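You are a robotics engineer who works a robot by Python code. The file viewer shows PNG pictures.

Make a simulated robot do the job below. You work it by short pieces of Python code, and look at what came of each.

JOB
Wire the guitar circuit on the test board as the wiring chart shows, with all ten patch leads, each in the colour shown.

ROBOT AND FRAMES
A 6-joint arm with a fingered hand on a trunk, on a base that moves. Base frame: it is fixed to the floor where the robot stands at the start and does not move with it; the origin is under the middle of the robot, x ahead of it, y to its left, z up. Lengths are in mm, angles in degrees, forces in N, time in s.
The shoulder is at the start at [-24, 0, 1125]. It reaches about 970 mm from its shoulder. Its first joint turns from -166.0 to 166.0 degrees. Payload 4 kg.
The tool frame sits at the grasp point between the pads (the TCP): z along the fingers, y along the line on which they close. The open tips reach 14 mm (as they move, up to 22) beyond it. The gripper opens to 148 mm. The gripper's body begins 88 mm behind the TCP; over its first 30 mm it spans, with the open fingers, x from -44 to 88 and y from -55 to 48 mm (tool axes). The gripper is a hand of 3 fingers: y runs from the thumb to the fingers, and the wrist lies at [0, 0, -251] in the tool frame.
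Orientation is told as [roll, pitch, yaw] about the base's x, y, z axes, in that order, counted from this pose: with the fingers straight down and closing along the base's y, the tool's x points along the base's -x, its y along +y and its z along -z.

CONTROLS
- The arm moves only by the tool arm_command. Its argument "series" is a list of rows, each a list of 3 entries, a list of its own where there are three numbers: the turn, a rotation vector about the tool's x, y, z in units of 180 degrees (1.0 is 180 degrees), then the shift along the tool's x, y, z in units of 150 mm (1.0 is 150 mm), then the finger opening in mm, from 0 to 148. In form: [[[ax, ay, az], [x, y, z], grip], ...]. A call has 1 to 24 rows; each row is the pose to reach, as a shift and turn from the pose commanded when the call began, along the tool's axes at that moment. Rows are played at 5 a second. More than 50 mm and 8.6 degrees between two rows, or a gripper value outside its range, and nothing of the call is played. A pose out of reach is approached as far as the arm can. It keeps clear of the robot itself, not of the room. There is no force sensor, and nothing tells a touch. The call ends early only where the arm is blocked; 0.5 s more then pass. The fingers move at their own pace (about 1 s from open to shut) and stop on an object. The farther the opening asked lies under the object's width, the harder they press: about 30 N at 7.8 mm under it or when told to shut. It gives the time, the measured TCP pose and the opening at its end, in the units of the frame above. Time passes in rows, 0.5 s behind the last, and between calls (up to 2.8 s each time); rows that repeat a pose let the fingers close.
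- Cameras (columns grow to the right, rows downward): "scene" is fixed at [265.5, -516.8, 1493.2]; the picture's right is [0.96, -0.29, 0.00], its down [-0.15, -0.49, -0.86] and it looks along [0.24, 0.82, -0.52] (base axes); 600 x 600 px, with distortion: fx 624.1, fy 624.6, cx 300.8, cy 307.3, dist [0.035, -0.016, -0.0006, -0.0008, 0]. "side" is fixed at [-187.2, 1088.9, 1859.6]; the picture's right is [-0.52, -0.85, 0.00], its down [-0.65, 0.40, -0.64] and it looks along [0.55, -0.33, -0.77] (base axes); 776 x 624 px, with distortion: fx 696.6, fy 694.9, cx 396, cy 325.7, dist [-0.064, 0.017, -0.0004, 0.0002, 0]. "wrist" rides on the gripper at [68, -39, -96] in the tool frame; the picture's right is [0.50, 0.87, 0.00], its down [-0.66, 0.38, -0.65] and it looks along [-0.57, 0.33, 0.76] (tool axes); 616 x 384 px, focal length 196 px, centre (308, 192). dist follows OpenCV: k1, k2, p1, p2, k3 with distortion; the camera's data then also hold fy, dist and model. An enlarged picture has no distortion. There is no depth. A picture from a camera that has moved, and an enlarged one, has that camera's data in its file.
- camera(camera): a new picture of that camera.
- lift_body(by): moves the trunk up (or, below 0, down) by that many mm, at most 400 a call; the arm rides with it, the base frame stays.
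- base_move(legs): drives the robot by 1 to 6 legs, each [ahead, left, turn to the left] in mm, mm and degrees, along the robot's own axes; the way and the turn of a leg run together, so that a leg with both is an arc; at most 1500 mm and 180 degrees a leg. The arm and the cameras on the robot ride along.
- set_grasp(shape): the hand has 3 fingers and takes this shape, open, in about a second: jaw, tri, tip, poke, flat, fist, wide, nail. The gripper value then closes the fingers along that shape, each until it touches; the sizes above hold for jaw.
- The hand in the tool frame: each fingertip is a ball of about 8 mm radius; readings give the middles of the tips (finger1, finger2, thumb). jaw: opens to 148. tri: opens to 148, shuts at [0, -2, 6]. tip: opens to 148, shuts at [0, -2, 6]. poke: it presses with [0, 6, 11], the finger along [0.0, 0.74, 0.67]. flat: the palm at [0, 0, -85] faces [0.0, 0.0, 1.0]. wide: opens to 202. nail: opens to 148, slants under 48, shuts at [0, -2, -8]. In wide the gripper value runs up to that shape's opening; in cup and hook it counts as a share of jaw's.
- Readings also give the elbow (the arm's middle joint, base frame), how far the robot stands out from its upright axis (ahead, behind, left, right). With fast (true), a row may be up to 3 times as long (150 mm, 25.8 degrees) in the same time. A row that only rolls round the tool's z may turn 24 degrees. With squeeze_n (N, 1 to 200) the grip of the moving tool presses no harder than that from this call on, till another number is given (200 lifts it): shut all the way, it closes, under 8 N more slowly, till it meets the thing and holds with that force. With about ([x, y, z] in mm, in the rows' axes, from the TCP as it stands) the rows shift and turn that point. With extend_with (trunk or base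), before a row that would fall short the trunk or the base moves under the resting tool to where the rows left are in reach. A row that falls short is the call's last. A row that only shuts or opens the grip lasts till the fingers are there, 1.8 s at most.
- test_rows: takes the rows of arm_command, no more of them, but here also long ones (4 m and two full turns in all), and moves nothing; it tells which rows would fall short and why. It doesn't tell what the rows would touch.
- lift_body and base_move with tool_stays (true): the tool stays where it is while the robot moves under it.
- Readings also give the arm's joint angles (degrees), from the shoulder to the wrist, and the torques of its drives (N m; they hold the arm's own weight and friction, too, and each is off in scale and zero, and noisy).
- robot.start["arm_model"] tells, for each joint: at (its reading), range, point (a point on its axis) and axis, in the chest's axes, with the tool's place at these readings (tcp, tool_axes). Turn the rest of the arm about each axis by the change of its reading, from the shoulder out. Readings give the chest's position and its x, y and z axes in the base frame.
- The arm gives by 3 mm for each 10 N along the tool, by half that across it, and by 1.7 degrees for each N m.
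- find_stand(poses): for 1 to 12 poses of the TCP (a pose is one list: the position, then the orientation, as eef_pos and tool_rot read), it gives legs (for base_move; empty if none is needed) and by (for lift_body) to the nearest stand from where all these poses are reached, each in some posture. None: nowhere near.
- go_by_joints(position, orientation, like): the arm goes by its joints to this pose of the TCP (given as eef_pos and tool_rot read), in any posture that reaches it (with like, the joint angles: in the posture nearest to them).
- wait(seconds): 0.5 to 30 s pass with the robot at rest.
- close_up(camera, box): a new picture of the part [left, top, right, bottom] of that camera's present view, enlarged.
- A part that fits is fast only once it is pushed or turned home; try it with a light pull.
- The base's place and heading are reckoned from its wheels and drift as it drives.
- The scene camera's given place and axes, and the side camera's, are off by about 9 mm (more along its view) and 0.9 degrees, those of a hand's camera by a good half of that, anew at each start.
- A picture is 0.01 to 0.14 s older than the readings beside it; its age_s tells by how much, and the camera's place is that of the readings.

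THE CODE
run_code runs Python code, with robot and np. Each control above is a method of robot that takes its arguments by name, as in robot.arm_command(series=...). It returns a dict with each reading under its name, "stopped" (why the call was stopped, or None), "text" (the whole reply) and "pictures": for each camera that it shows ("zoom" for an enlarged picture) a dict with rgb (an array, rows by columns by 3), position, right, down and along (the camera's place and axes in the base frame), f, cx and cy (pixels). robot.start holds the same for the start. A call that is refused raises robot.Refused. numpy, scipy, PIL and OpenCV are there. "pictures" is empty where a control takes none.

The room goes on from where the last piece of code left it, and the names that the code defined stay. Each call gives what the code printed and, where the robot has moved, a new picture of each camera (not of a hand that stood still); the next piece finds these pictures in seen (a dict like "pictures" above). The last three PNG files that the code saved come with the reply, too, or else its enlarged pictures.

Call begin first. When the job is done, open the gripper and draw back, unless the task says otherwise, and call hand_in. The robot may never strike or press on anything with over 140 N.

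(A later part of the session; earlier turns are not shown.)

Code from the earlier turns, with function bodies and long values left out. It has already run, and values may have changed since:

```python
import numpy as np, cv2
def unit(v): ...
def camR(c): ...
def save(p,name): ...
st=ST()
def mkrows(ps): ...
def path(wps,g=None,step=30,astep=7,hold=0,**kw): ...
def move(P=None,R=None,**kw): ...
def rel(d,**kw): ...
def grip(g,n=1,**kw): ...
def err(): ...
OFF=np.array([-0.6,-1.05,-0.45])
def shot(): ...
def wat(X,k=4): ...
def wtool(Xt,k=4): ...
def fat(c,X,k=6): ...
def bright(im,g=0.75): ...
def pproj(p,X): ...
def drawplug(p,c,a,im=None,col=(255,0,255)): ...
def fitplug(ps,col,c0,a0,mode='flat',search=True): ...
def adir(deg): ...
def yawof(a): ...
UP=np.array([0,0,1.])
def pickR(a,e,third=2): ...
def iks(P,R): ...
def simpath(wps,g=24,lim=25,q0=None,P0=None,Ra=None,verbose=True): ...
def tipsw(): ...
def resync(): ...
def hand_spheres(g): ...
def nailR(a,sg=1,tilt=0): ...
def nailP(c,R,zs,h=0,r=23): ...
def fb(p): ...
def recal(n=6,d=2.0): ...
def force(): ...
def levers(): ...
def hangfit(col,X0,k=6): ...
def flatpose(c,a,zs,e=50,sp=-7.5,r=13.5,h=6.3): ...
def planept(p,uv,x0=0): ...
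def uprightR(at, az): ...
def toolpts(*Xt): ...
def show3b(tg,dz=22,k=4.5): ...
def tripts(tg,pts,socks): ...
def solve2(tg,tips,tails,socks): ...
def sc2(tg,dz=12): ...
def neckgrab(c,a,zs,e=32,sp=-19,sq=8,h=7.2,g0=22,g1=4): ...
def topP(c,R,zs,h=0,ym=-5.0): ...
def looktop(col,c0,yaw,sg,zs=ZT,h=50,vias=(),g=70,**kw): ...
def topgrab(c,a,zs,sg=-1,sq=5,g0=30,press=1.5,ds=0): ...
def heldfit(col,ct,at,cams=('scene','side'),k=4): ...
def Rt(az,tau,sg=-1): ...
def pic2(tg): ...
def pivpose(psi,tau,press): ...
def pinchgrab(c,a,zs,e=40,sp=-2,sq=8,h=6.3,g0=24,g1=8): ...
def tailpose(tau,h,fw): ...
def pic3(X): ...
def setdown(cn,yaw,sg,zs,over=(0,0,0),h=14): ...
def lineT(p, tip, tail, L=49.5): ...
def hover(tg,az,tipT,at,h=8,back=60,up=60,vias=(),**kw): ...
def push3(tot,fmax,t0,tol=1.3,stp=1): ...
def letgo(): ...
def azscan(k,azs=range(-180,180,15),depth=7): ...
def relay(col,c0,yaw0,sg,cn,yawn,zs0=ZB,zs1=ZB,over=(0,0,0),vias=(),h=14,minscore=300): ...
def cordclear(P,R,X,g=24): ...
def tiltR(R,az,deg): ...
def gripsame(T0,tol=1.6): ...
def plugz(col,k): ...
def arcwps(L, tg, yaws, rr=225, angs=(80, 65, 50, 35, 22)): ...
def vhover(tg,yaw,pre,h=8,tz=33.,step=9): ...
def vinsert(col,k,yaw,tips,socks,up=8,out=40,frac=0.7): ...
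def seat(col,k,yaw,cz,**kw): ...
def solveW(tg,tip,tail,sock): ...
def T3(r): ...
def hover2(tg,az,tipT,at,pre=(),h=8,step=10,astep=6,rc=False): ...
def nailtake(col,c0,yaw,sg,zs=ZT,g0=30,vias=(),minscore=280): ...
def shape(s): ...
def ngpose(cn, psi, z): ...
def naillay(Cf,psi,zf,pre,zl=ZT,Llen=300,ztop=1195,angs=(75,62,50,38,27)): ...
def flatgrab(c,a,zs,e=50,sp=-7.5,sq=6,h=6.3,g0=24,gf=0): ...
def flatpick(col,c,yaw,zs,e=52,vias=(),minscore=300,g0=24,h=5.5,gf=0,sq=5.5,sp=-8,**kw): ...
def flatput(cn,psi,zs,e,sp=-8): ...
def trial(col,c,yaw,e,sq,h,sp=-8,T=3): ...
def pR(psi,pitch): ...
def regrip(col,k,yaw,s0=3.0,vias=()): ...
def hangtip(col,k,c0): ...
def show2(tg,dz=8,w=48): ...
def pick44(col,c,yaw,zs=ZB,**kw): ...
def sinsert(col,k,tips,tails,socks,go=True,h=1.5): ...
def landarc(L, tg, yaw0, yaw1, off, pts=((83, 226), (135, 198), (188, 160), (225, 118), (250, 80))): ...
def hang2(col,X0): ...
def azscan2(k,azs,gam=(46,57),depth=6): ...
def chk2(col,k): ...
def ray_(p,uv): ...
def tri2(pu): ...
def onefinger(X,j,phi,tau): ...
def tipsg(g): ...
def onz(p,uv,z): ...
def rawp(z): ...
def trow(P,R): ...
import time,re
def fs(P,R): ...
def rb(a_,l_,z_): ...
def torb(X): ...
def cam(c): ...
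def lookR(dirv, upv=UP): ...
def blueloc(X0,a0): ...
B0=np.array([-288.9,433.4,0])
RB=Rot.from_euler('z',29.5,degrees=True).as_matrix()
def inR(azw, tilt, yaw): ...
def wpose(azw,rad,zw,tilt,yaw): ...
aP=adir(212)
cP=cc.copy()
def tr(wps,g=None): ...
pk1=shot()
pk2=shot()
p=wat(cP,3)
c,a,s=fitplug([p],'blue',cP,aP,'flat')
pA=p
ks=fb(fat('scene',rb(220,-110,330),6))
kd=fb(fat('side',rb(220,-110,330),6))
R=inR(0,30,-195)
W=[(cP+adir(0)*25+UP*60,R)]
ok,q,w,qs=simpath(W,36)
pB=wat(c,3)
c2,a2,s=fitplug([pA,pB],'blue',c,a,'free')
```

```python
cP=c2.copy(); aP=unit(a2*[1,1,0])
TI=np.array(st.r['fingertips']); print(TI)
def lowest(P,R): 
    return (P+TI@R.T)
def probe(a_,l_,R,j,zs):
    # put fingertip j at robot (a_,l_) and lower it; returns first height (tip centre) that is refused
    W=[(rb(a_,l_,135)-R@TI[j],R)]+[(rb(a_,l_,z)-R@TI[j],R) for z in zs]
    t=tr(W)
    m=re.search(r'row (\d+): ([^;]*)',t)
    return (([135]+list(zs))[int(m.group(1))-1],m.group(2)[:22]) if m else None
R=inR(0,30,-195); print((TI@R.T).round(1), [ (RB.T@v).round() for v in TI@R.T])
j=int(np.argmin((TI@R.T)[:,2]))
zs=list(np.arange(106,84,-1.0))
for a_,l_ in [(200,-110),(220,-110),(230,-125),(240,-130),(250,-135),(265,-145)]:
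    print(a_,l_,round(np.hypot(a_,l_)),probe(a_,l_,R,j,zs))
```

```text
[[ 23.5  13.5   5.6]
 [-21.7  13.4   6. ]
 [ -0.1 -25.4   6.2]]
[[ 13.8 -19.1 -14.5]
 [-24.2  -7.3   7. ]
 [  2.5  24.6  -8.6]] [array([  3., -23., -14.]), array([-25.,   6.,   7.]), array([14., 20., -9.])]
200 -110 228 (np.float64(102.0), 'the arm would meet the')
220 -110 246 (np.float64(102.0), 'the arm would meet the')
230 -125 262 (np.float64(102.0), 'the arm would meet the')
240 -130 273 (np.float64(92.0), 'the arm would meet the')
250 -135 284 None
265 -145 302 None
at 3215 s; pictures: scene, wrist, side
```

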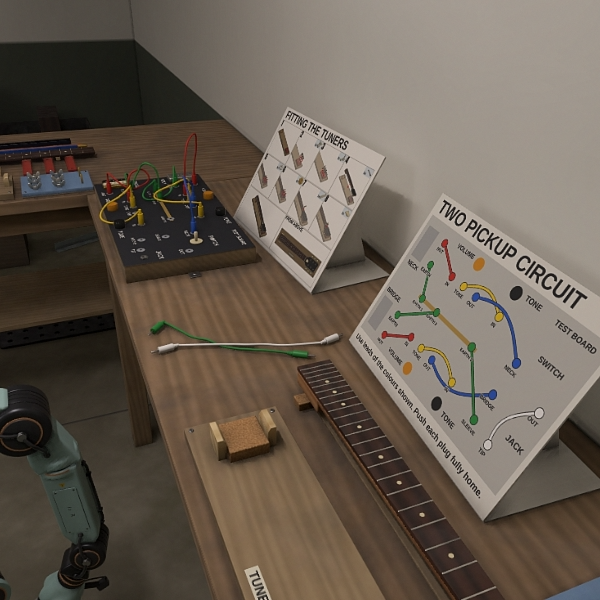

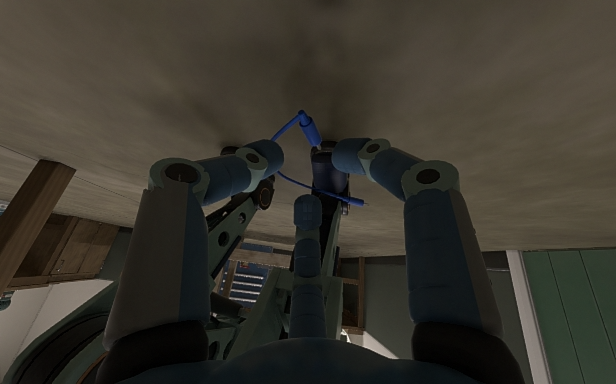

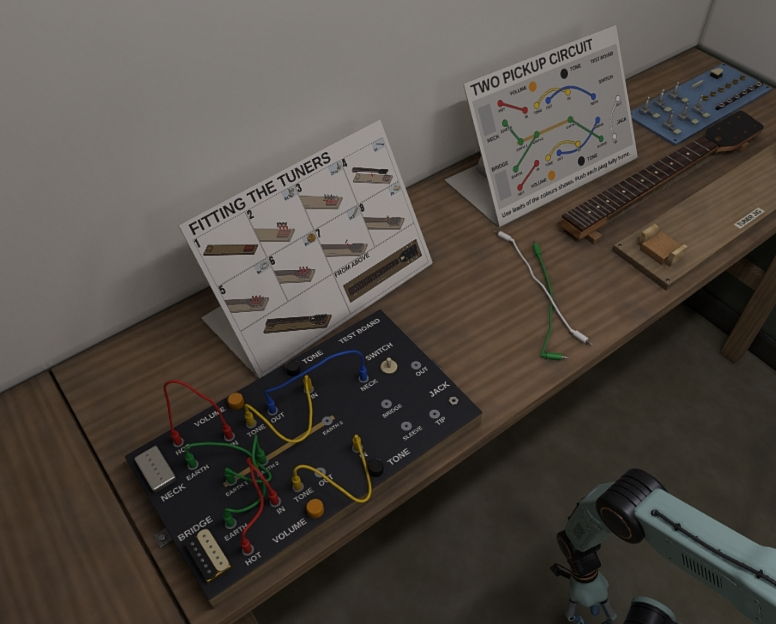

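```python
grip(30,3)
ZS=cP[2]-6
Rp=pickR(aP,52); Pg,_=flatpose(cP,aP,ZS,52,-6,13.5,9.5)
W=[(cP+adir(10)*30+UP*60,inR(15,32,-140)),(cP+adir(25)*25+UP*55,inR(28,35,-95)),(Pg+UP*40-OFF,Rp)]
print(tr(W+[(Pg+UP*10-OFF,Rp),(Pg+UP*4-OFF,Rp)],30)); ok,q,w,qs=simpath(W,30); assert ok
path(W,step=10,astep=6,hold=3); print(st.r['stopped'],st.q); recal(4)
pC=wat(cP,4); c3,a3,s=fitplug([pC],'blue',cP,aP,'flat',search=False); print(c3,yawof(a3),s)
c4,a4,s=fitplug([pA,pB,pC],'blue',cP,aP,'free',search=False); print(c4,a4,yawof(a4),s,torb(c4))
save(drawplug(pC,c4,a4),'a.png')
```

```text
every row is in reach
  ok end q [ 12.41  96.91   0.    63.83 -11.23  42.64  -6.52] {}
None [ 12.5  97.2   0.   63.2 -11.   43.   -6.8]
recal [ 2.95  0.44 -1.38] [0.56 0.71 0.56] [-0.   0.  -0.2] [0. 0. 0.]
[-32.28 438.94  98.39] -146.50746643825508 76.13672763449988
[-34.09 437.45  98.75] [-0.83 -0.56 -0.03] -146.1604428637633 231.5943220534286 [ 223.77 -121.95   98.75]
at 3225 s; pictures: scene, wrist, side, a.png
```

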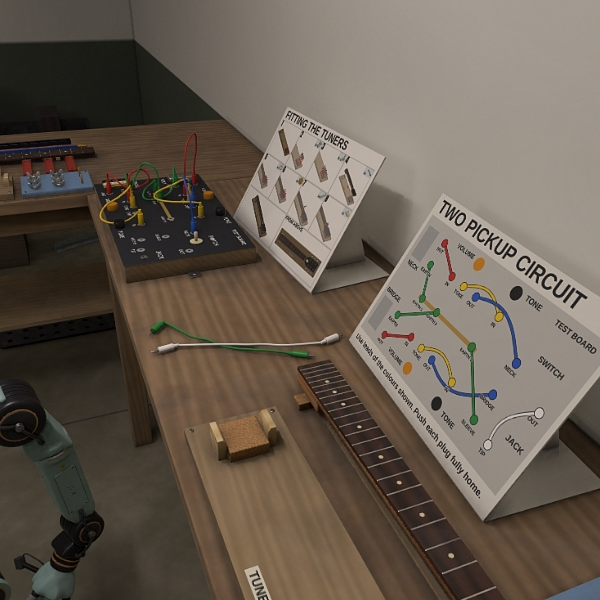

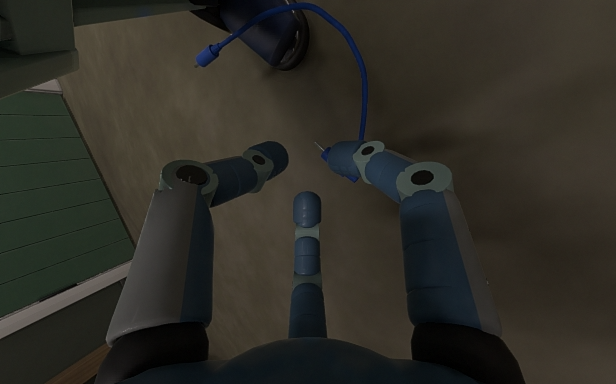

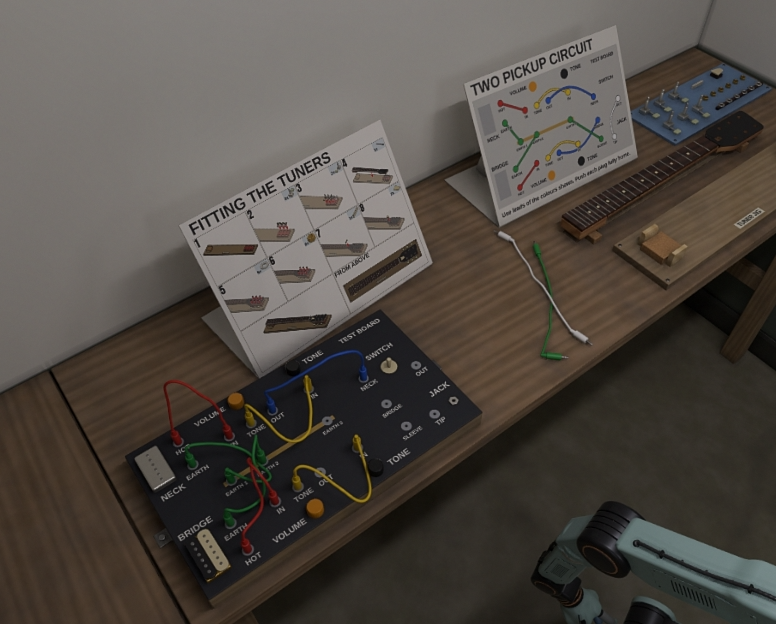

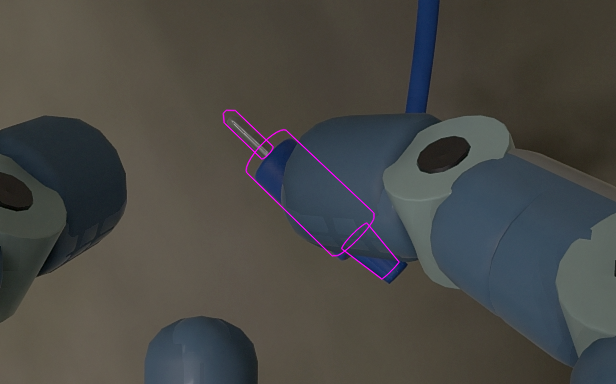

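```python
cP=np.array([-33.2,438.0,98.0]); aP=adir(-146.2)
Pg,Rp=flatpose(cP,aP,92.0,52,-4,13.5,9.5)
move(Pg+UP*12-OFF,Rp,step=5,hold=3); recal(4,1.5)
pC=wat(cP,5); c3,a3,s=fitplug([pC],'blue',cP,aP,'flat',search=False); print(c3,yawof(a3),s)
c4,a4,s=fitplug([pC],'blue',c3,a3,'free',search=False); print(c4,a4,yawof(a4),s,torb(c4))
print(tipsw(),st.r['fingertips'])
save(np.hstack([drawplug(pC,c3,a3),drawplug(pC,c4,a4)]),'a.png')
W=[(st.Pc-UP*d,st.Rc) for d in np.arange(6,20,1.0)]; print(tr(W)[:140])
```

```text
recal [-0.38 -0.1  -0.21] [0.57 0.48 0.82] [-0.01  0.06 -0.17] [0.01 0.1  0.04]
[-33.1  437.98  98.  ] -145.79277448791174 318.85872893351234
[-32.95 436.62  95.9 ] [-0.85 -0.52  0.11] -148.54663173863202 327.07414126742884 [ 224.35 -123.23   95.9 ]
[[-39.6  458.02 110.16]
 [-16.94 423.73 110.35]
 [-50.43 426.48 130.6 ]] [[20.4, 11.1, 6.0], [-20.7, 10.8, 5.9], [0.2, -22.4, 6.3]]
would fall short: row 5, 6, 7, 8, 9, 10, 11, 12, 13, 14 (row 5: the arm would meet the robot's body; short by 3.0 mm and 0.0 degrees; no cle
at 3229 s; pictures: scene, wrist, side, a.png
```

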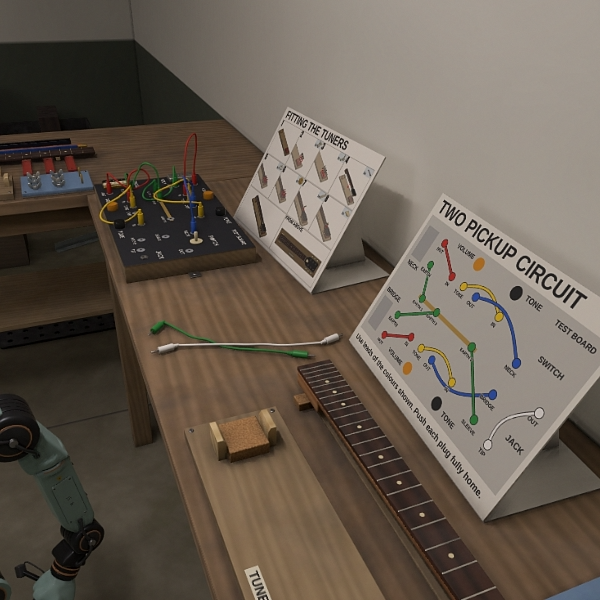

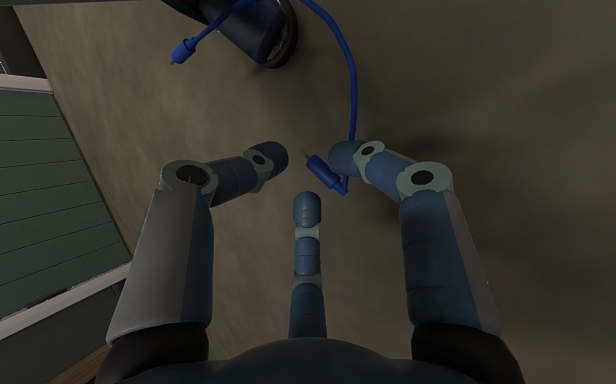

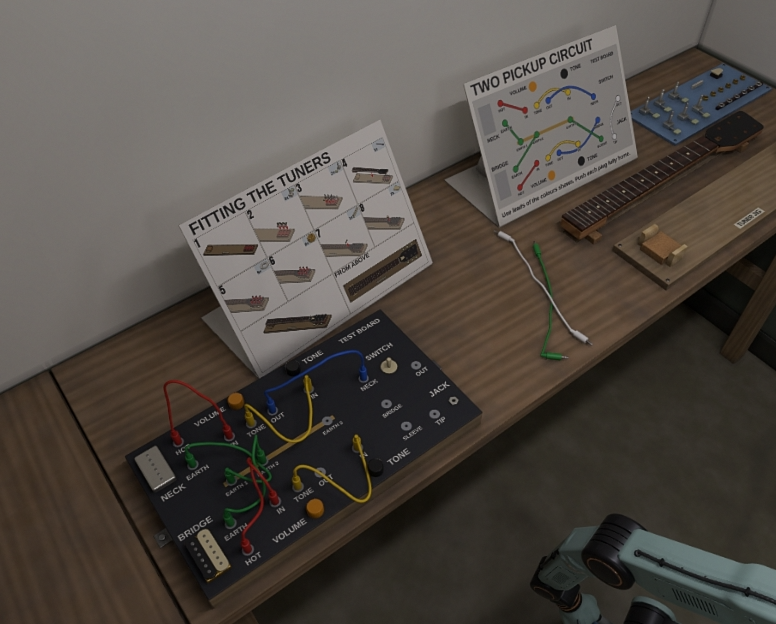

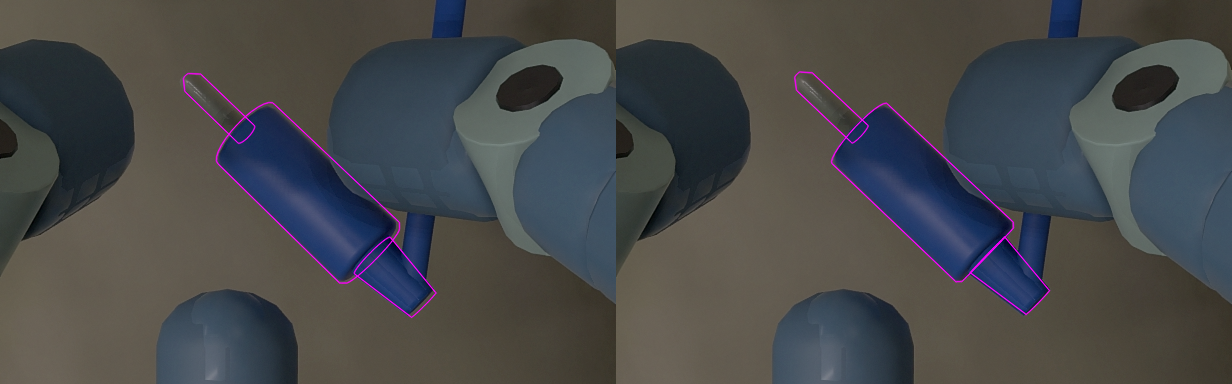

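```python
from scipy.optimize import least_squares
obs=[(pk1,uv) for uv in [(1,242),(20,243.5),(36,251),(43,263),(39,280),(25,297),(2,312)]]+[(ks,uv) for uv in [(2,521),(25,528),(41,548),(45,570),(41,595)]]
def resf(x):
    o_=[]
    for p,uv in obs:
        o,d=ray_(p,uv); o=torb(o); d=RB.T@d; t=(x[1]-o[1])/d[1]; X=o+d*t; o_.append(np.hypot(X[0]-x[0],X[2]-x[2])-x[3])
    return o_+[(x[3]-39)*0.3]
sol=least_squares(resf,[160,-160,300,39]); print(sol.x,np.round(sol.fun,1))
def drawring(p,x,r=None):
    im=np.ascontiguousarray(bright(p,0.55)); 
    for rr in ([x[3],x[3]+14] if r is None else r):
        pts=[pproj(p,rb(x[0]+rr*np.cos(t),x[1],x[2]+rr*np.sin(t))) for t in np.linspace(0,2*np.pi,60)]
        cv2.polylines(im,[np.round(pts).astype(np.int32)],True,(255,0,255),1)
    return im
save(np.hstack([cv2.resize(drawring(pk1,sol.x),(962,600)),drawring(ks,sol.x),drawring(kd,sol.x)[:600]]),'a.png')
```

```text
[ 161.78 -149.09  333.63   35.59] [-0.8 -0.2 -0.2  0.4  1.3  1.2 -2.4  0.5  0.1 -0.5 -0.2  0.6 -1. ]
at 3229 s; pictures: none, as the robot has not moved
```

View /tmp/a.png

```text
The path /tmp/a.png does not exist. Please provide a valid path.
```

```python
KN=sol.x.copy()
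def legpts():
    pts=[]
    for sgn in (-1,1):
        for l_ in np.arange(62,152,8.):
            for t in np.linspace(0,2*np.pi,40): pts.append([KN[0]+52*np.cos(t),sgn*l_,KN[2]+52*np.sin(t)])
        for (A_,B_,hw,l0,l1) in [((KN[0],KN[2]),(70,205),48,62,150),((70,205),(-25,70),32,75,140),((KN[0],KN[2]),(-130,500),58,55,165)]:
            A_=np.array(A_,float);B_=np.array(B_,float); d=unit(B_-A_); n=np.array([-d[1],d[0]])
            for s_ in np.linspace(0,1,30):
                for u_ in np.linspace(-hw,hw,9):
                    for l_ in np.linspace(l0,l1,7):
                        q_=A_+(B_-A_)*s_+n*u_; pts.append([q_[0],sgn*l_,q_[1]])
    return np.array(pts)
LEG=legpts(); LEGW=B0+LEG@RB.T
from scipy.spatial import cKDTree
LT=cKDTree(LEGW)
def legclear(P,R,g=30):
    S,nm=hand_spheres(g); S=np.array(S); Wp=P+S[:,:3]@R.T; d=LT.query(Wp)[0]-S[:,3]; i=d.argmin(); return round(d[i]),nm[i]
for a_,l_,psi in [(224,-122,184),(235,-60,150),(235,0,90),(235,0,180),(130,-200,184),(110,-212,200),(90,-222,200),(70,-228,200)]:
    o=[]
    for sg in (1,-1):
        R=nailR(adir(psi+29.5),sg); P=nailP(rb(a_,l_,97),R,93,0); o.append((sg,legclear(P,R),[q.round().astype(int).tolist() for q in iks(P,R)]))
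    print(a_,l_,psi,o)
for tilt in (8,12,16,20):
    R=inR(34,tilt,-146); print(tilt,legclear(cP,R))
im=np.ascontiguousarray(bright(pk1,0.55))
for X in LEGW[::7]:
    q_=(X-pk1['position'])@camR(pk1).T
    if q_[2]>20:
        uv=pproj(pk1,X)
        if 0<=uv[0]<616 and 0<=uv[1]<384: im[int(uv[1]),int(uv[0])]=(255,0,255)
save(np.hstack([cv2.resize(im,(962,600)),drawring(ks,sol.x)]),'b.png')
```

```text
224 -122 184 [(1, (-50, 'body-251'), [[18, 98, 0, 87, -14, -19, -99]]), (-1, (-50, 'body-251'), [[20, 98, 0, 86, -15, -18, 81]])]
235 -60 150 [(1, (-36, 'body-251'), [[9, 98, 0, 88, -6, -19, -62]]), (-1, (-41, 'body-251'), [[10, 98, 0, 88, -7, -20, 117]])]
235 0 90 [(1, (5, 'body-251'), [[0, 98, 0, 88, 0, -20, 0]]), (-1, (2, 'body-251'), [])]
235 0 180 [(1, (-1, 'body-251'), [[-1, 98, 0, 89, 0, -21, -90]]), (-1, (0, 'body-251'), [[1, 98, 0, 89, -1, -21, 90]])]
130 -200 184 [(1, (-32, 'body-251'), [[37, 102, 0, 89, -21, -24, -111]]), (-1, (-22, 'body-251'), [[38, 102, 0, 88, -22, -23, 70], [38, 102, 0, 88, 157, 23, -110]])]
110 -212 200 [(1, (-20, 'body-251'), [[41, 103, 0, 89, -22, -25, -130]]), (-1, (-11, 'body-251'), [[42, 103, 0, 88, 156, 24, -129], [42, 103, 0, 88, -24, -24, 51]])]
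90 -222 200 [(1, (-10, 'body-251'), [[45, 104, 0, 89, -23, -25, -132]]), (-1, (-1, 'body-251'), [[45, 104, 0, 88, 155, 24, -131], [45, 104, 0, 88, -25, -24, 49]])]
70 -228 200 [(1, (-4, 'body-251'), [[48, 105, 0, 90, -24, -26, -135]]), (-1, (-4, 'cam'), [[49, 105, 0, 89, 154, 25, -134], [49, 105, 0, 89, -26, -25, 46]])]
8 (-15, 'body-251')
12 (2, 'body-251')
16 (18, 'body-251')
20 (35, 'body-251')
at 3229 s; pictures: b.png
```

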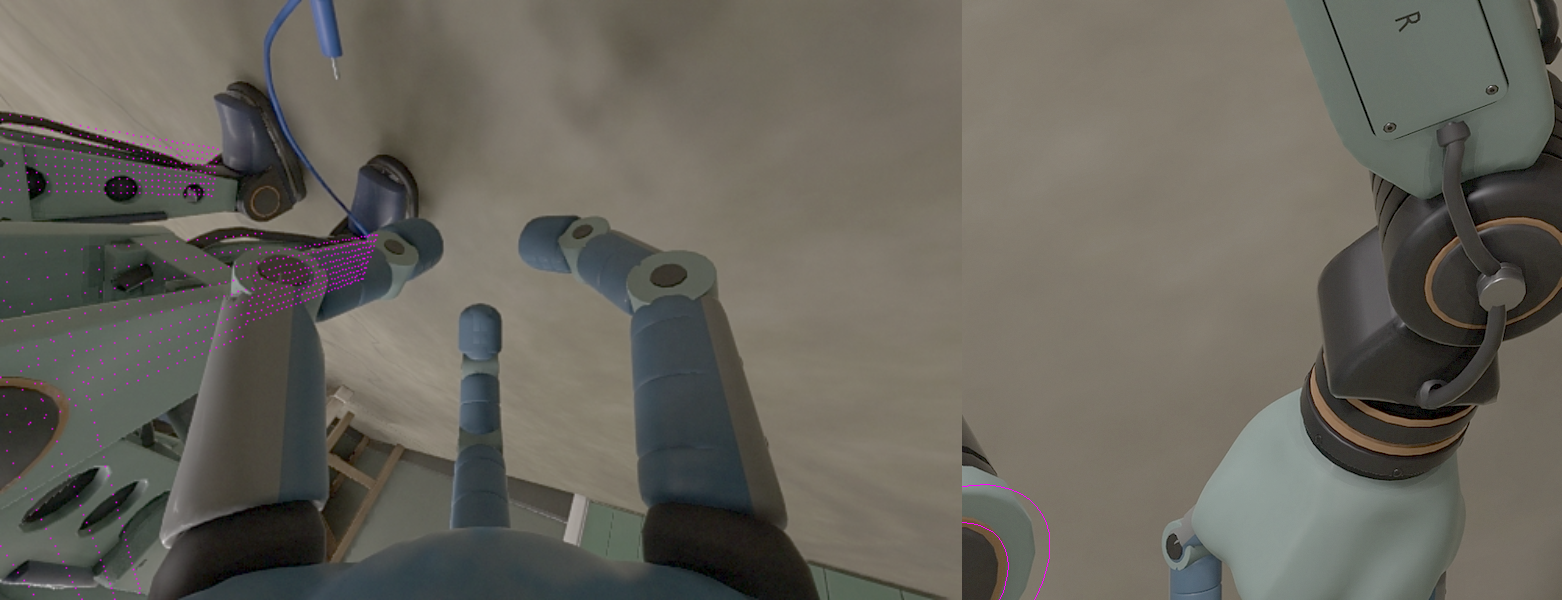

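```python
cP=np.array([-33.0,437.5,97.0]); aP=adir(-146.3)
grip(22,3)
Pg,Rp=flatpose(cP,aP,92.0,52,0,13.5,9.5)
P1=np.r_[(Pg-OFF)[:2],st.Pc[2]]
move(P1,Rp,step=3,hold=1)
ds=np.arange(5,16,0.5)[:22]; t=tr([(st.Pc-UP*d,st.Rc) for d in ds]); m=re.search(r'row (\d+): ([^;]*)',t); dmax=ds[int(m.group(1))-2]; print(dmax,t[:100])
rel([0,0,-dmax],step=2,hold=2); print(st.r['stopped'],tipsw(),(err()[0]-OFF).round(1))
im0=bright(wat(cP,5),0.6)
grip(0,7,squeeze_n=4); print(st.r['stopped'],st.r['fingertips'],tipsw()[:,2])
save(np.hstack([im0,bright(wat(cP,5),0.6)]),'a.png')
```

```text
11.0 would fall short: row 14, 15, 16, 17, 18, 19, 20, 21, 22 (row 14: the arm would meet the robot's bod
None [[-39.99 452.65 103.69]
 [-22.04 424.83 104.29]
 [-49.05 426.26 121.88]] [0.8 0.2 3.8]
None [[9.4, 2.5, 4.8], [-7.8, 4.2, 5.6], [0.2, -6.1, 4.5]] [109.49 107.79 115.01]
at 3235 s; pictures: scene, wrist, side, a.png
```

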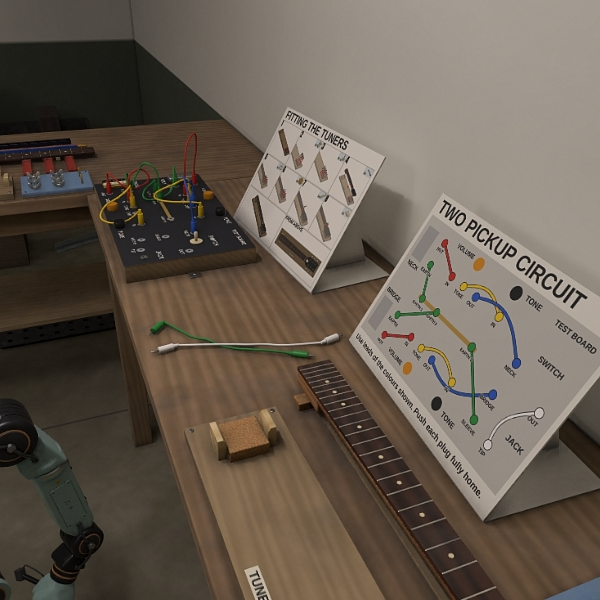

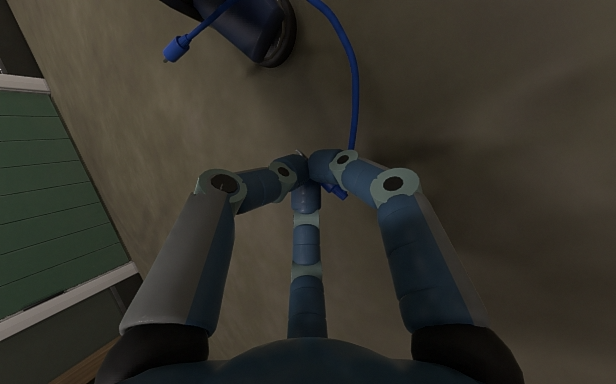

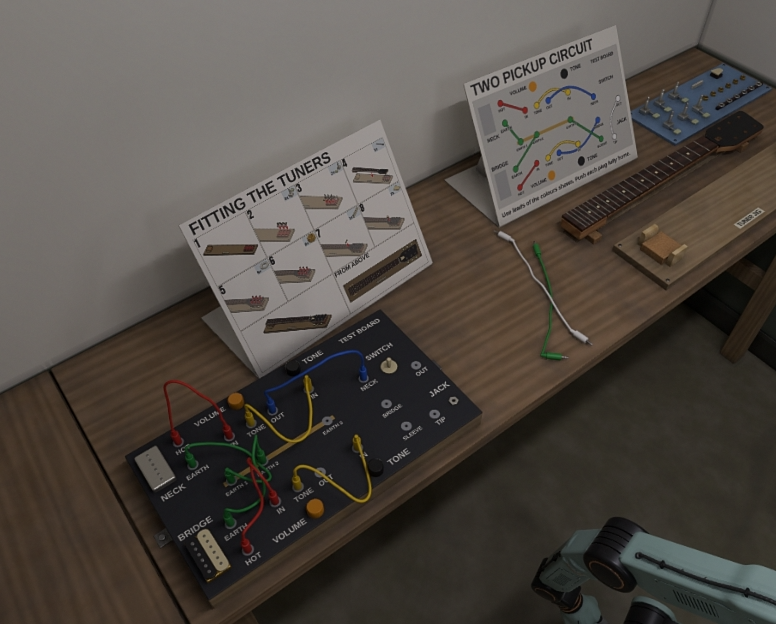

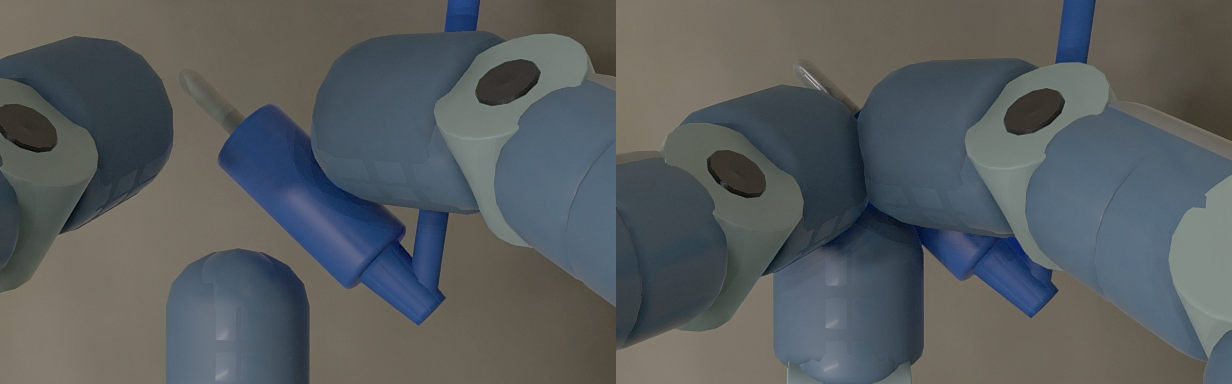

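```python
print(st.Pc-st.P); resync(); 
rel([0,0,3],step=1.5,hold=2); recal(4,1.0)
TI=np.array(st.r['fingertips']); Ft=TI[:2].mean(0); print(TI)
pC=wat(cP,5); c3,a3,s=fitplug([pC],'blue',np.r_[cP[:2],96.5],aP,'flat',search=False); print(c3,yawof(a3),s)
Fw=st.Pc+OFF+st.Rc@Ft; nP=np.cross(UP,aP); print('fork station/lateral/z',(Fw-cP)@aP,(Fw-cP)@nP,Fw[2], (Fw-c3)@aP,(Fw-c3)@nP)
save(drawplug(pC,c3,a3),'a.png')
```

```text
[-0.27  0.72 -3.57]
recal [-0.68 -0.37 -0.85] [1.09 0.39 0.8 ] [0. 0. 0.] [0. 0. 0.]
[[ 8.5  3.6  5.6]
 [-6.4  4.   5.1]
 [ 0.2 -6.1  4.5]]
[-33.99 437.75  96.5 ] -148.50140506772328 64.07414550189016
fork station/lateral/z 2.0998545924478575 -0.9160070435552427 110.3964714411495 1.4123863632819558 -0.1579708544673204
at 3239 s; pictures: scene, wrist, side, a.png
```

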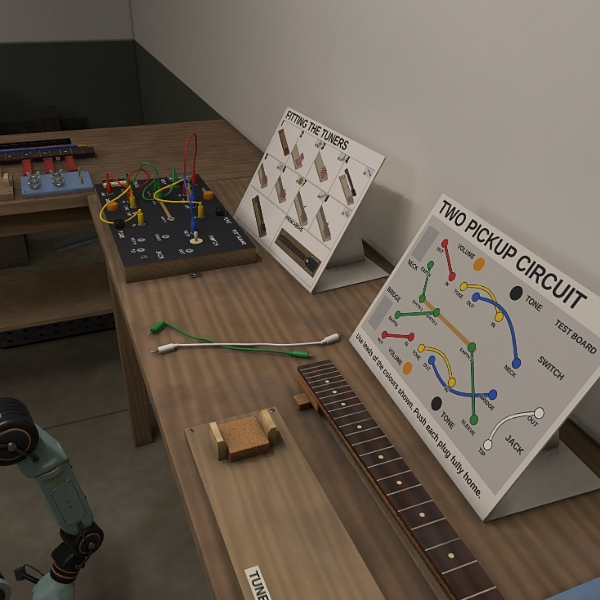

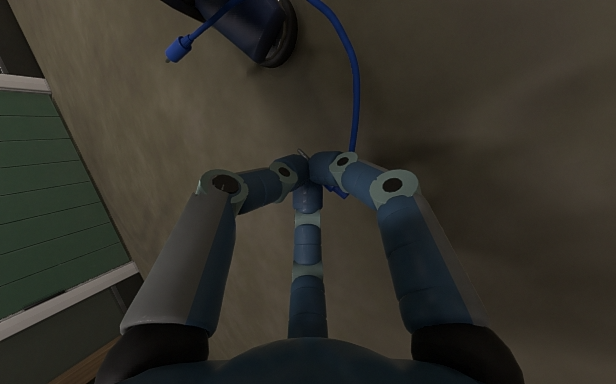

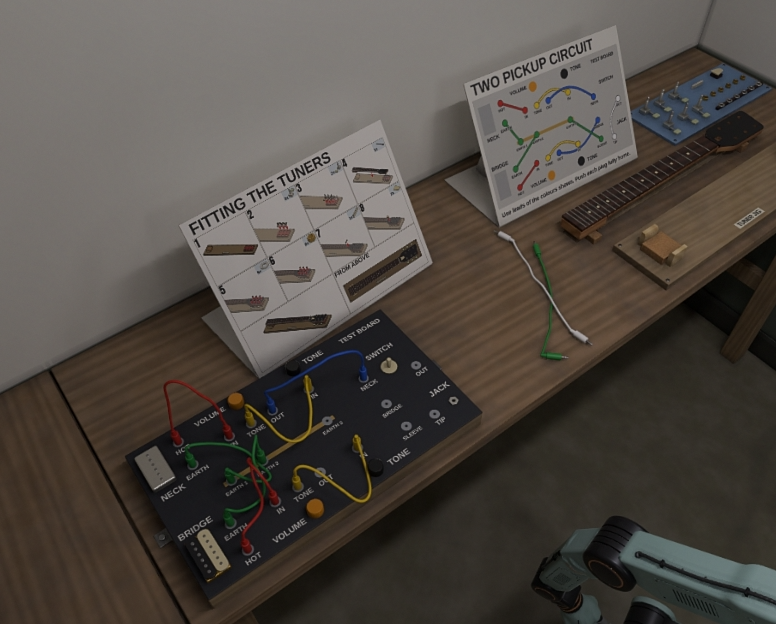

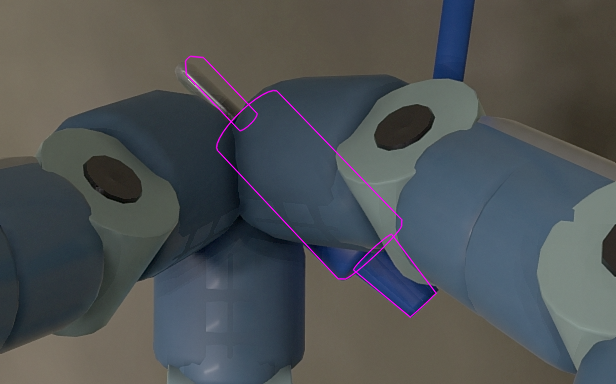

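```python
rel(aP*5.5+nP*0.5,step=2,hold=2)
t0=np.mean([ (rel([0,0,0],hold=1),force())[1] for _ in range(3)],0); L=levers(); print(L)
for i in range(6):
    rel([0,0,-1],step=1,hold=2); Fw=st.P+st.R@Ft; print(i,round(Fw[2],1),round((err()[0]-OFF)[2],1),((force()-t0)/L).round(1),st.r['fingertips'],st.r['stopped'])
    if ((force()-t0)/L)[0]>3.5: break
im0=bright(wtool([0,0,8],3),0.6)
rel(aP*10,step=2,hold=2); print(((force()-t0)/L).round(1),(err()[0]-OFF).round(1))
save(np.hstack([im0,bright(wtool([0,0,8],3),0.6)]),'a.png')
```

```text
[ 0.26 -0.05]
0 109.7 0.3 [ 2.  -0.4] [[8.5, 3.6, 5.6], [-6.4, 4.0, 5.1], [0.2, -6.1, 4.5]] None
1 108.9 0.5 [ 3.9 13.4] [[7.7, 2.8, 5.0], [-6.4, 4.0, 5.1], [0.2, -6.1, 4.5]] None
[-0.4 -4.4] [ 0.1  0.4 -0.6]
at 3244 s; pictures: scene, wrist, side, a.png
```

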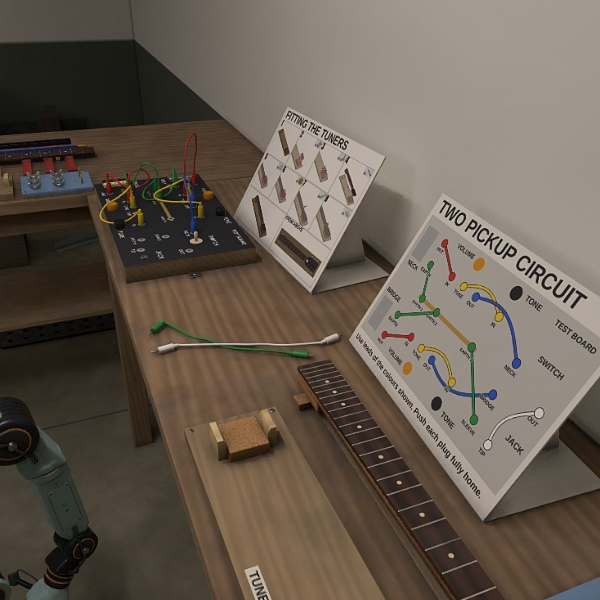

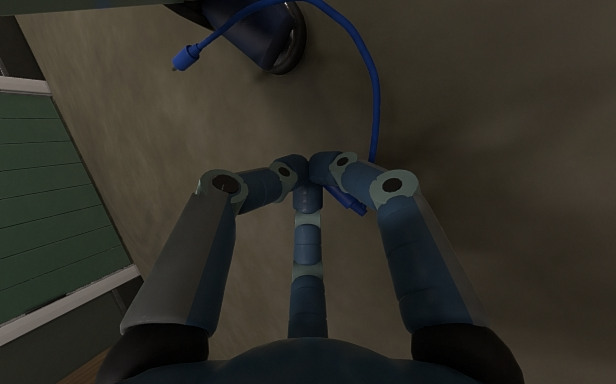

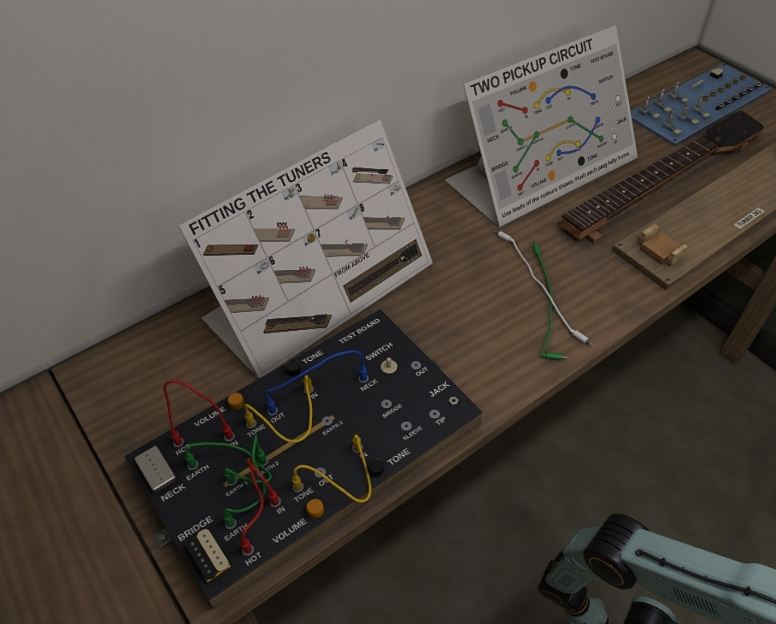

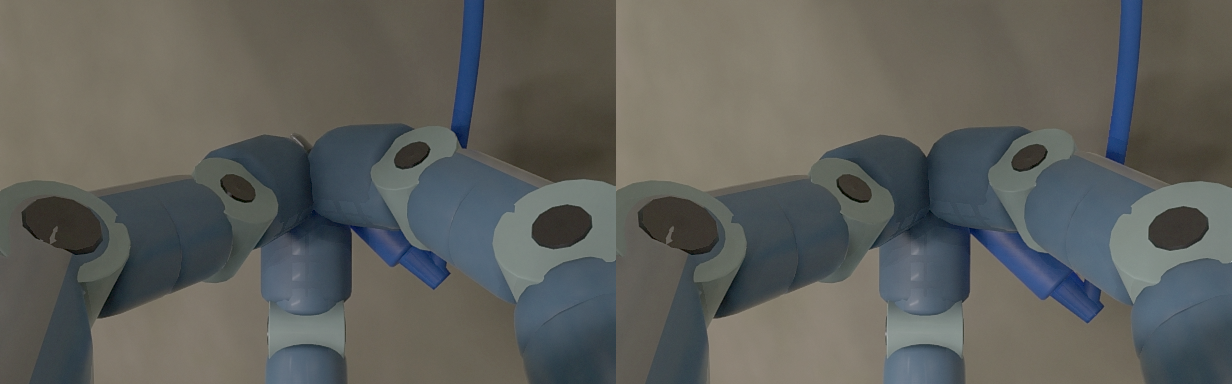

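```python
rel([0,0,3],step=1.5,hold=1); rel(-aP*10.5,step=2,hold=2); rel([0,0,-3],step=1,hold=2)
t0=force()
for i in range(4):
    rel([0,0,-1],step=1,hold=2); Fw=st.P+st.R@Ft; Fc=st.Pc+OFF+st.Rc@Ft; print(i,'cmd',round(Fc[2],1),'meas',round(Fw[2],1),((force()-t0)/L).round(1)[0],st.r['fingertips'],st.r['stopped'])
im0=bright(wtool([0,0,8],3),0.6)
rel(aP*5,step=1.5,hold=2); print(((force()-t0)/L).round(1),(err()[0]-OFF).round(1),st.r['fingertips'])
save(np.hstack([im0,bright(wtool([0,0,8],3),0.6)]),'a.png')
```

```text
0 cmd 107.4 meas 109.0 3.6 [[7.3, 3.4, 5.4], [-6.3, 3.4, 4.0], [0.2, -6.1, 4.5]] None
1 cmd 106.4 meas 107.8 3.4 [[7.3, 3.4, 5.4], [-6.3, 3.4, 4.0], [0.2, -6.1, 4.5]] None
2 cmd 105.4 meas 107.4 6.7 [[8.3, 3.0, 5.0], [-7.0, 2.2, 5.0], [0.4, -8.3, 4.8]] None
3 cmd 104.4 meas 106.0 8.1 [[7.7, 1.0, 4.5], [-8.3, 1.6, 5.4], [0.4, -8.3, 4.8]] None
[1.9 8.1] [0. 1. 2.] [[9.8, 1.8, 4.3], [-8.4, 3.1, 4.6], [0.4, -8.3, 4.8]]
at 3252 s; pictures: scene, wrist, side, a.png
```

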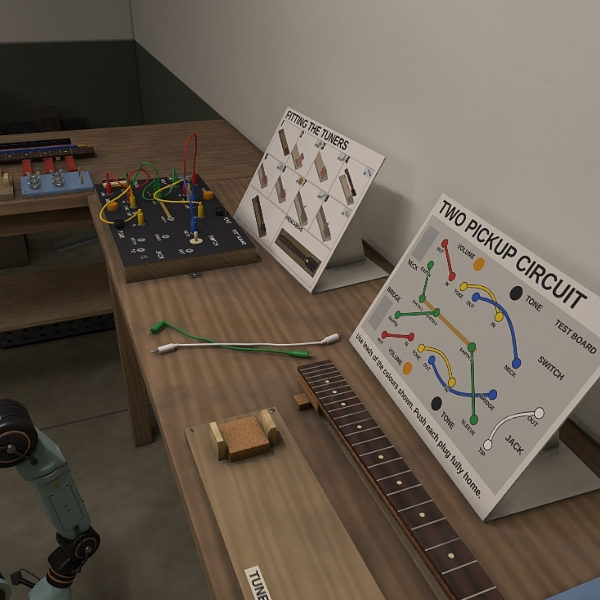

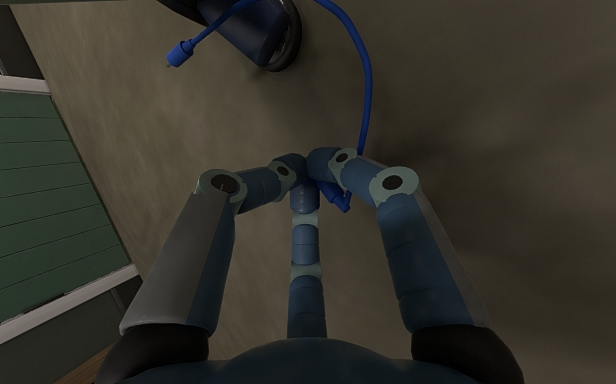

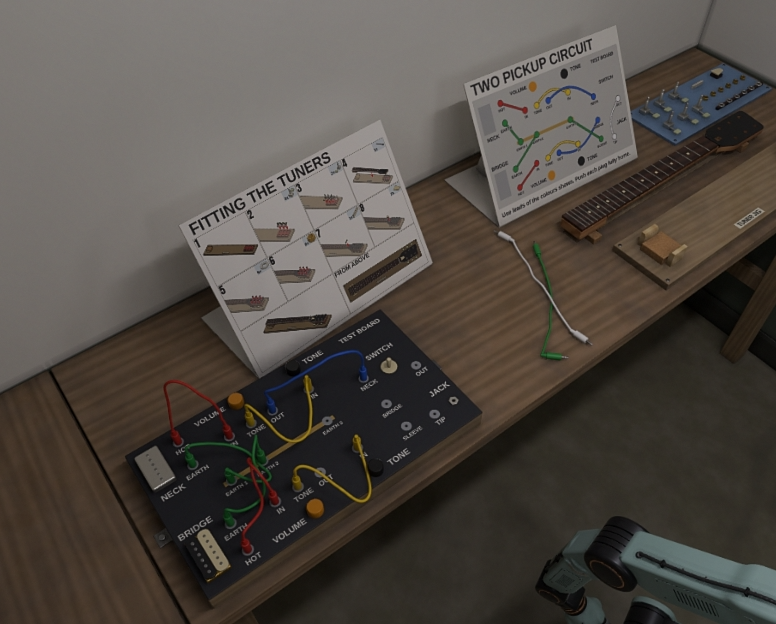

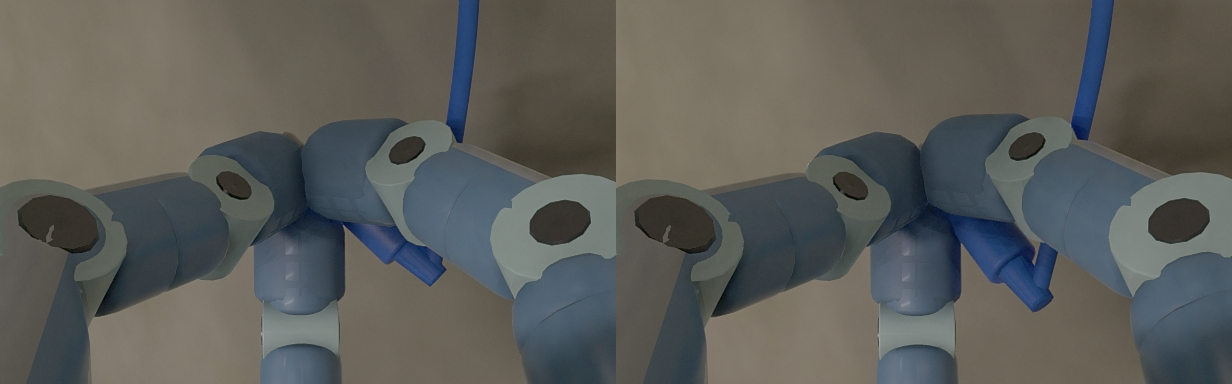

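```python
rel([0,0,4],step=1,hold=2); im0=bright(wtool([0,0,8],3),0.6)
rel([0,0,8],step=2,hold=1); grip(34,4); rel(-aP*10,step=3,hold=2); recal(4,1.0)
pC=wat(cP,4); c3,a3,s=fitplug([pC],'blue',np.r_[cP[:2],96.5],aP,'flat'); print(c3,yawof(a3),s,torb(c3),np.linalg.norm(torb(c3)[:2]))
save(np.hstack([im0,drawplug(pC,c3,a3)]),'a.png')
```

```text
recal [-0.6   1.24 -0.03] [0.5  0.4  0.18] [-0.06  0.08 -0.1 ] [0. 0. 0.]
[-32.88 439.31  96.5 ] -142.64043411996812 345.83748913229107 [ 225.74 -120.93   96.5 ] 256.09207885309866
at 3260 s; pictures: scene, wrist, side, a.png
```

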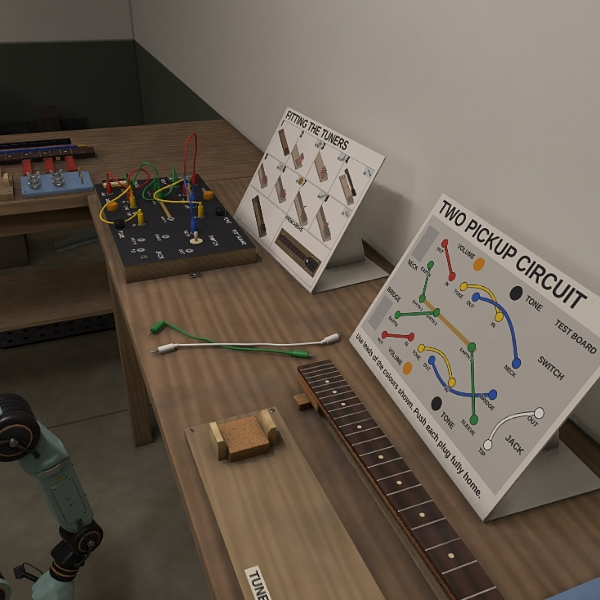

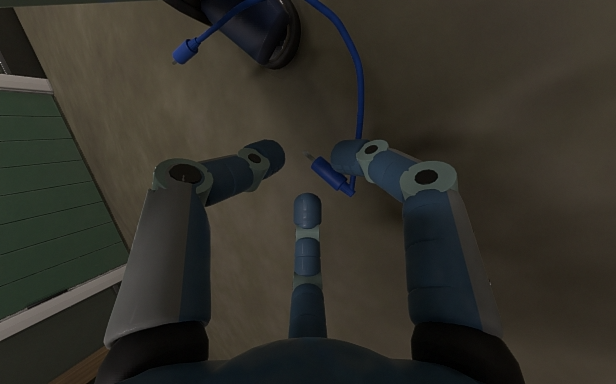

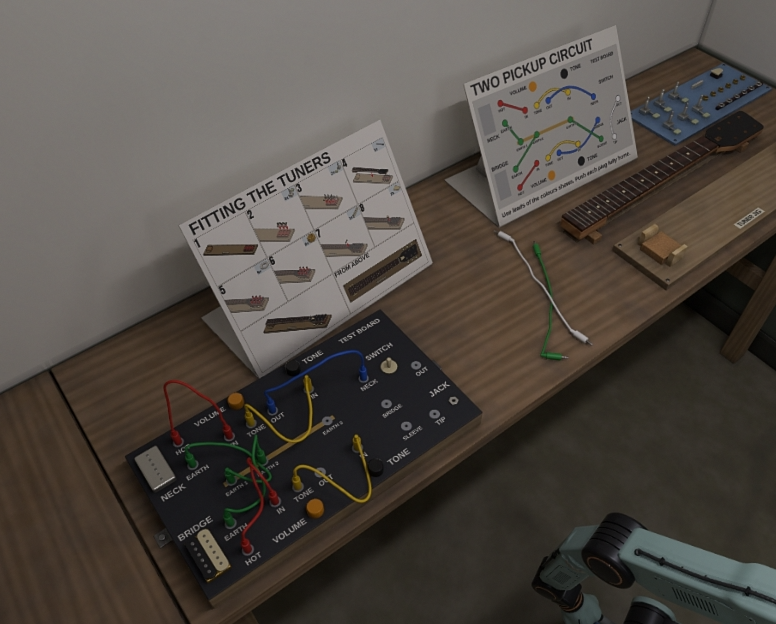

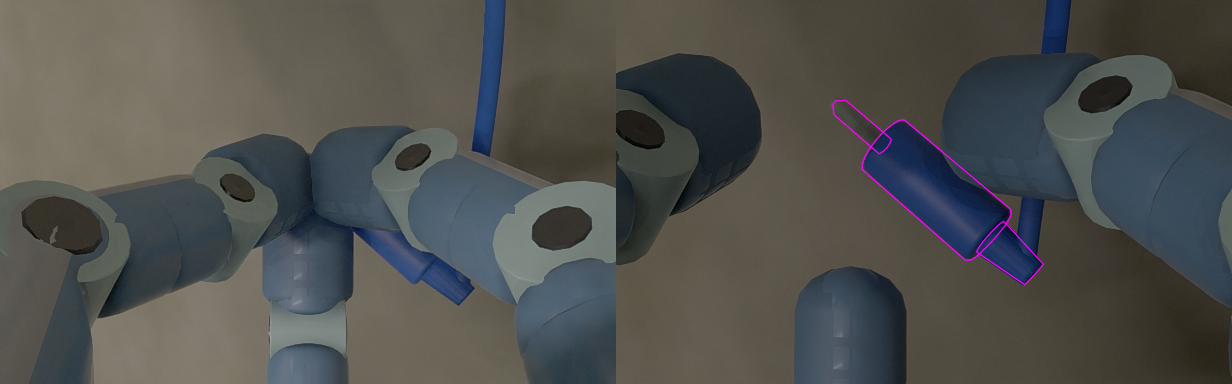

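```python
pL=pC; cP=c3.copy(); aP=a3.copy()
def scoopR(a,e):
    z=a*np.cos(np.radians(e))-UP*np.sin(np.radians(e)); y=a*np.sin(np.radians(e))+UP*np.cos(np.radians(e)); return np.c_[np.cross(y,z),y,z]
def scoopP(c,a,e,s0=6,back=0):
    R=scoopR(a,e); return c-a*s0-R[:,2]*(6+back),R
Pg,Rs=scoopP(cP,aP,50); print([q.round() for q in iks(Pg,Rs)],legclear(Pg,Rs,38))
W=[(st.Pc+UP*25-aP*10,st.Rc),(cP-aP*30+UP*60,inR(28,35,-110)),(cP-aP*30+UP*60,inR(28,35,-175)),(scoopP(cP,aP,50,back=45)[0]-OFF,Rs)]
print(tr(W,38)); ok,q,w,qs=simpath(W,38); assert ok; print([legclear(P,R,38) for P,R in W])
path(W,step=10,astep=6,hold=2); grip(38,3); print(st.r['stopped'],st.q); recal(4,1.5)
pR_=wat(cP,4); c4,a4,s=fitplug([pR_],'blue',cP,aP,'flat',search=False); print(c4,yawof(a4),s)
c5,a5,s=fitplug([pR_,pL],'blue',cP,aP,'free',search=False); print(c5,a5,yawof(a5),s,torb(c5))
save(np.hstack([drawplug(pR_,c4,a4),drawplug(pR_,c5,a5)]),'a.png')
```

```text
[array([ 11., 110.,   0.,  41., -12.,  54., 171.])] (106, 'f1')
every row is in reach
  ok end q [  9.73 103.57   0.    46.65 -11.25  54.87 171.61] {}
[(52, 'f2'), (83, 'f2'), (63, 'f1'), (110, 'f1')]
None [  9.7 103.    0.   48.1 -11.6  53.7 171.8]
recal [ 0.25 -0.42  0.53] [0.44 0.36 0.76] [ 0.1  -0.3   0.24] [0. 0. 0.]
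[-34.77 438.92  96.5 ] -143.4706434708209 289.43498793998407
[-33.19 439.57  97.17] [-0.8  -0.6  -0.01] -143.03829327036277 310.2374398235755 [ 225.59 -120.54   97.17]
at 3270 s; pictures: scene, wrist, side, a.png
```

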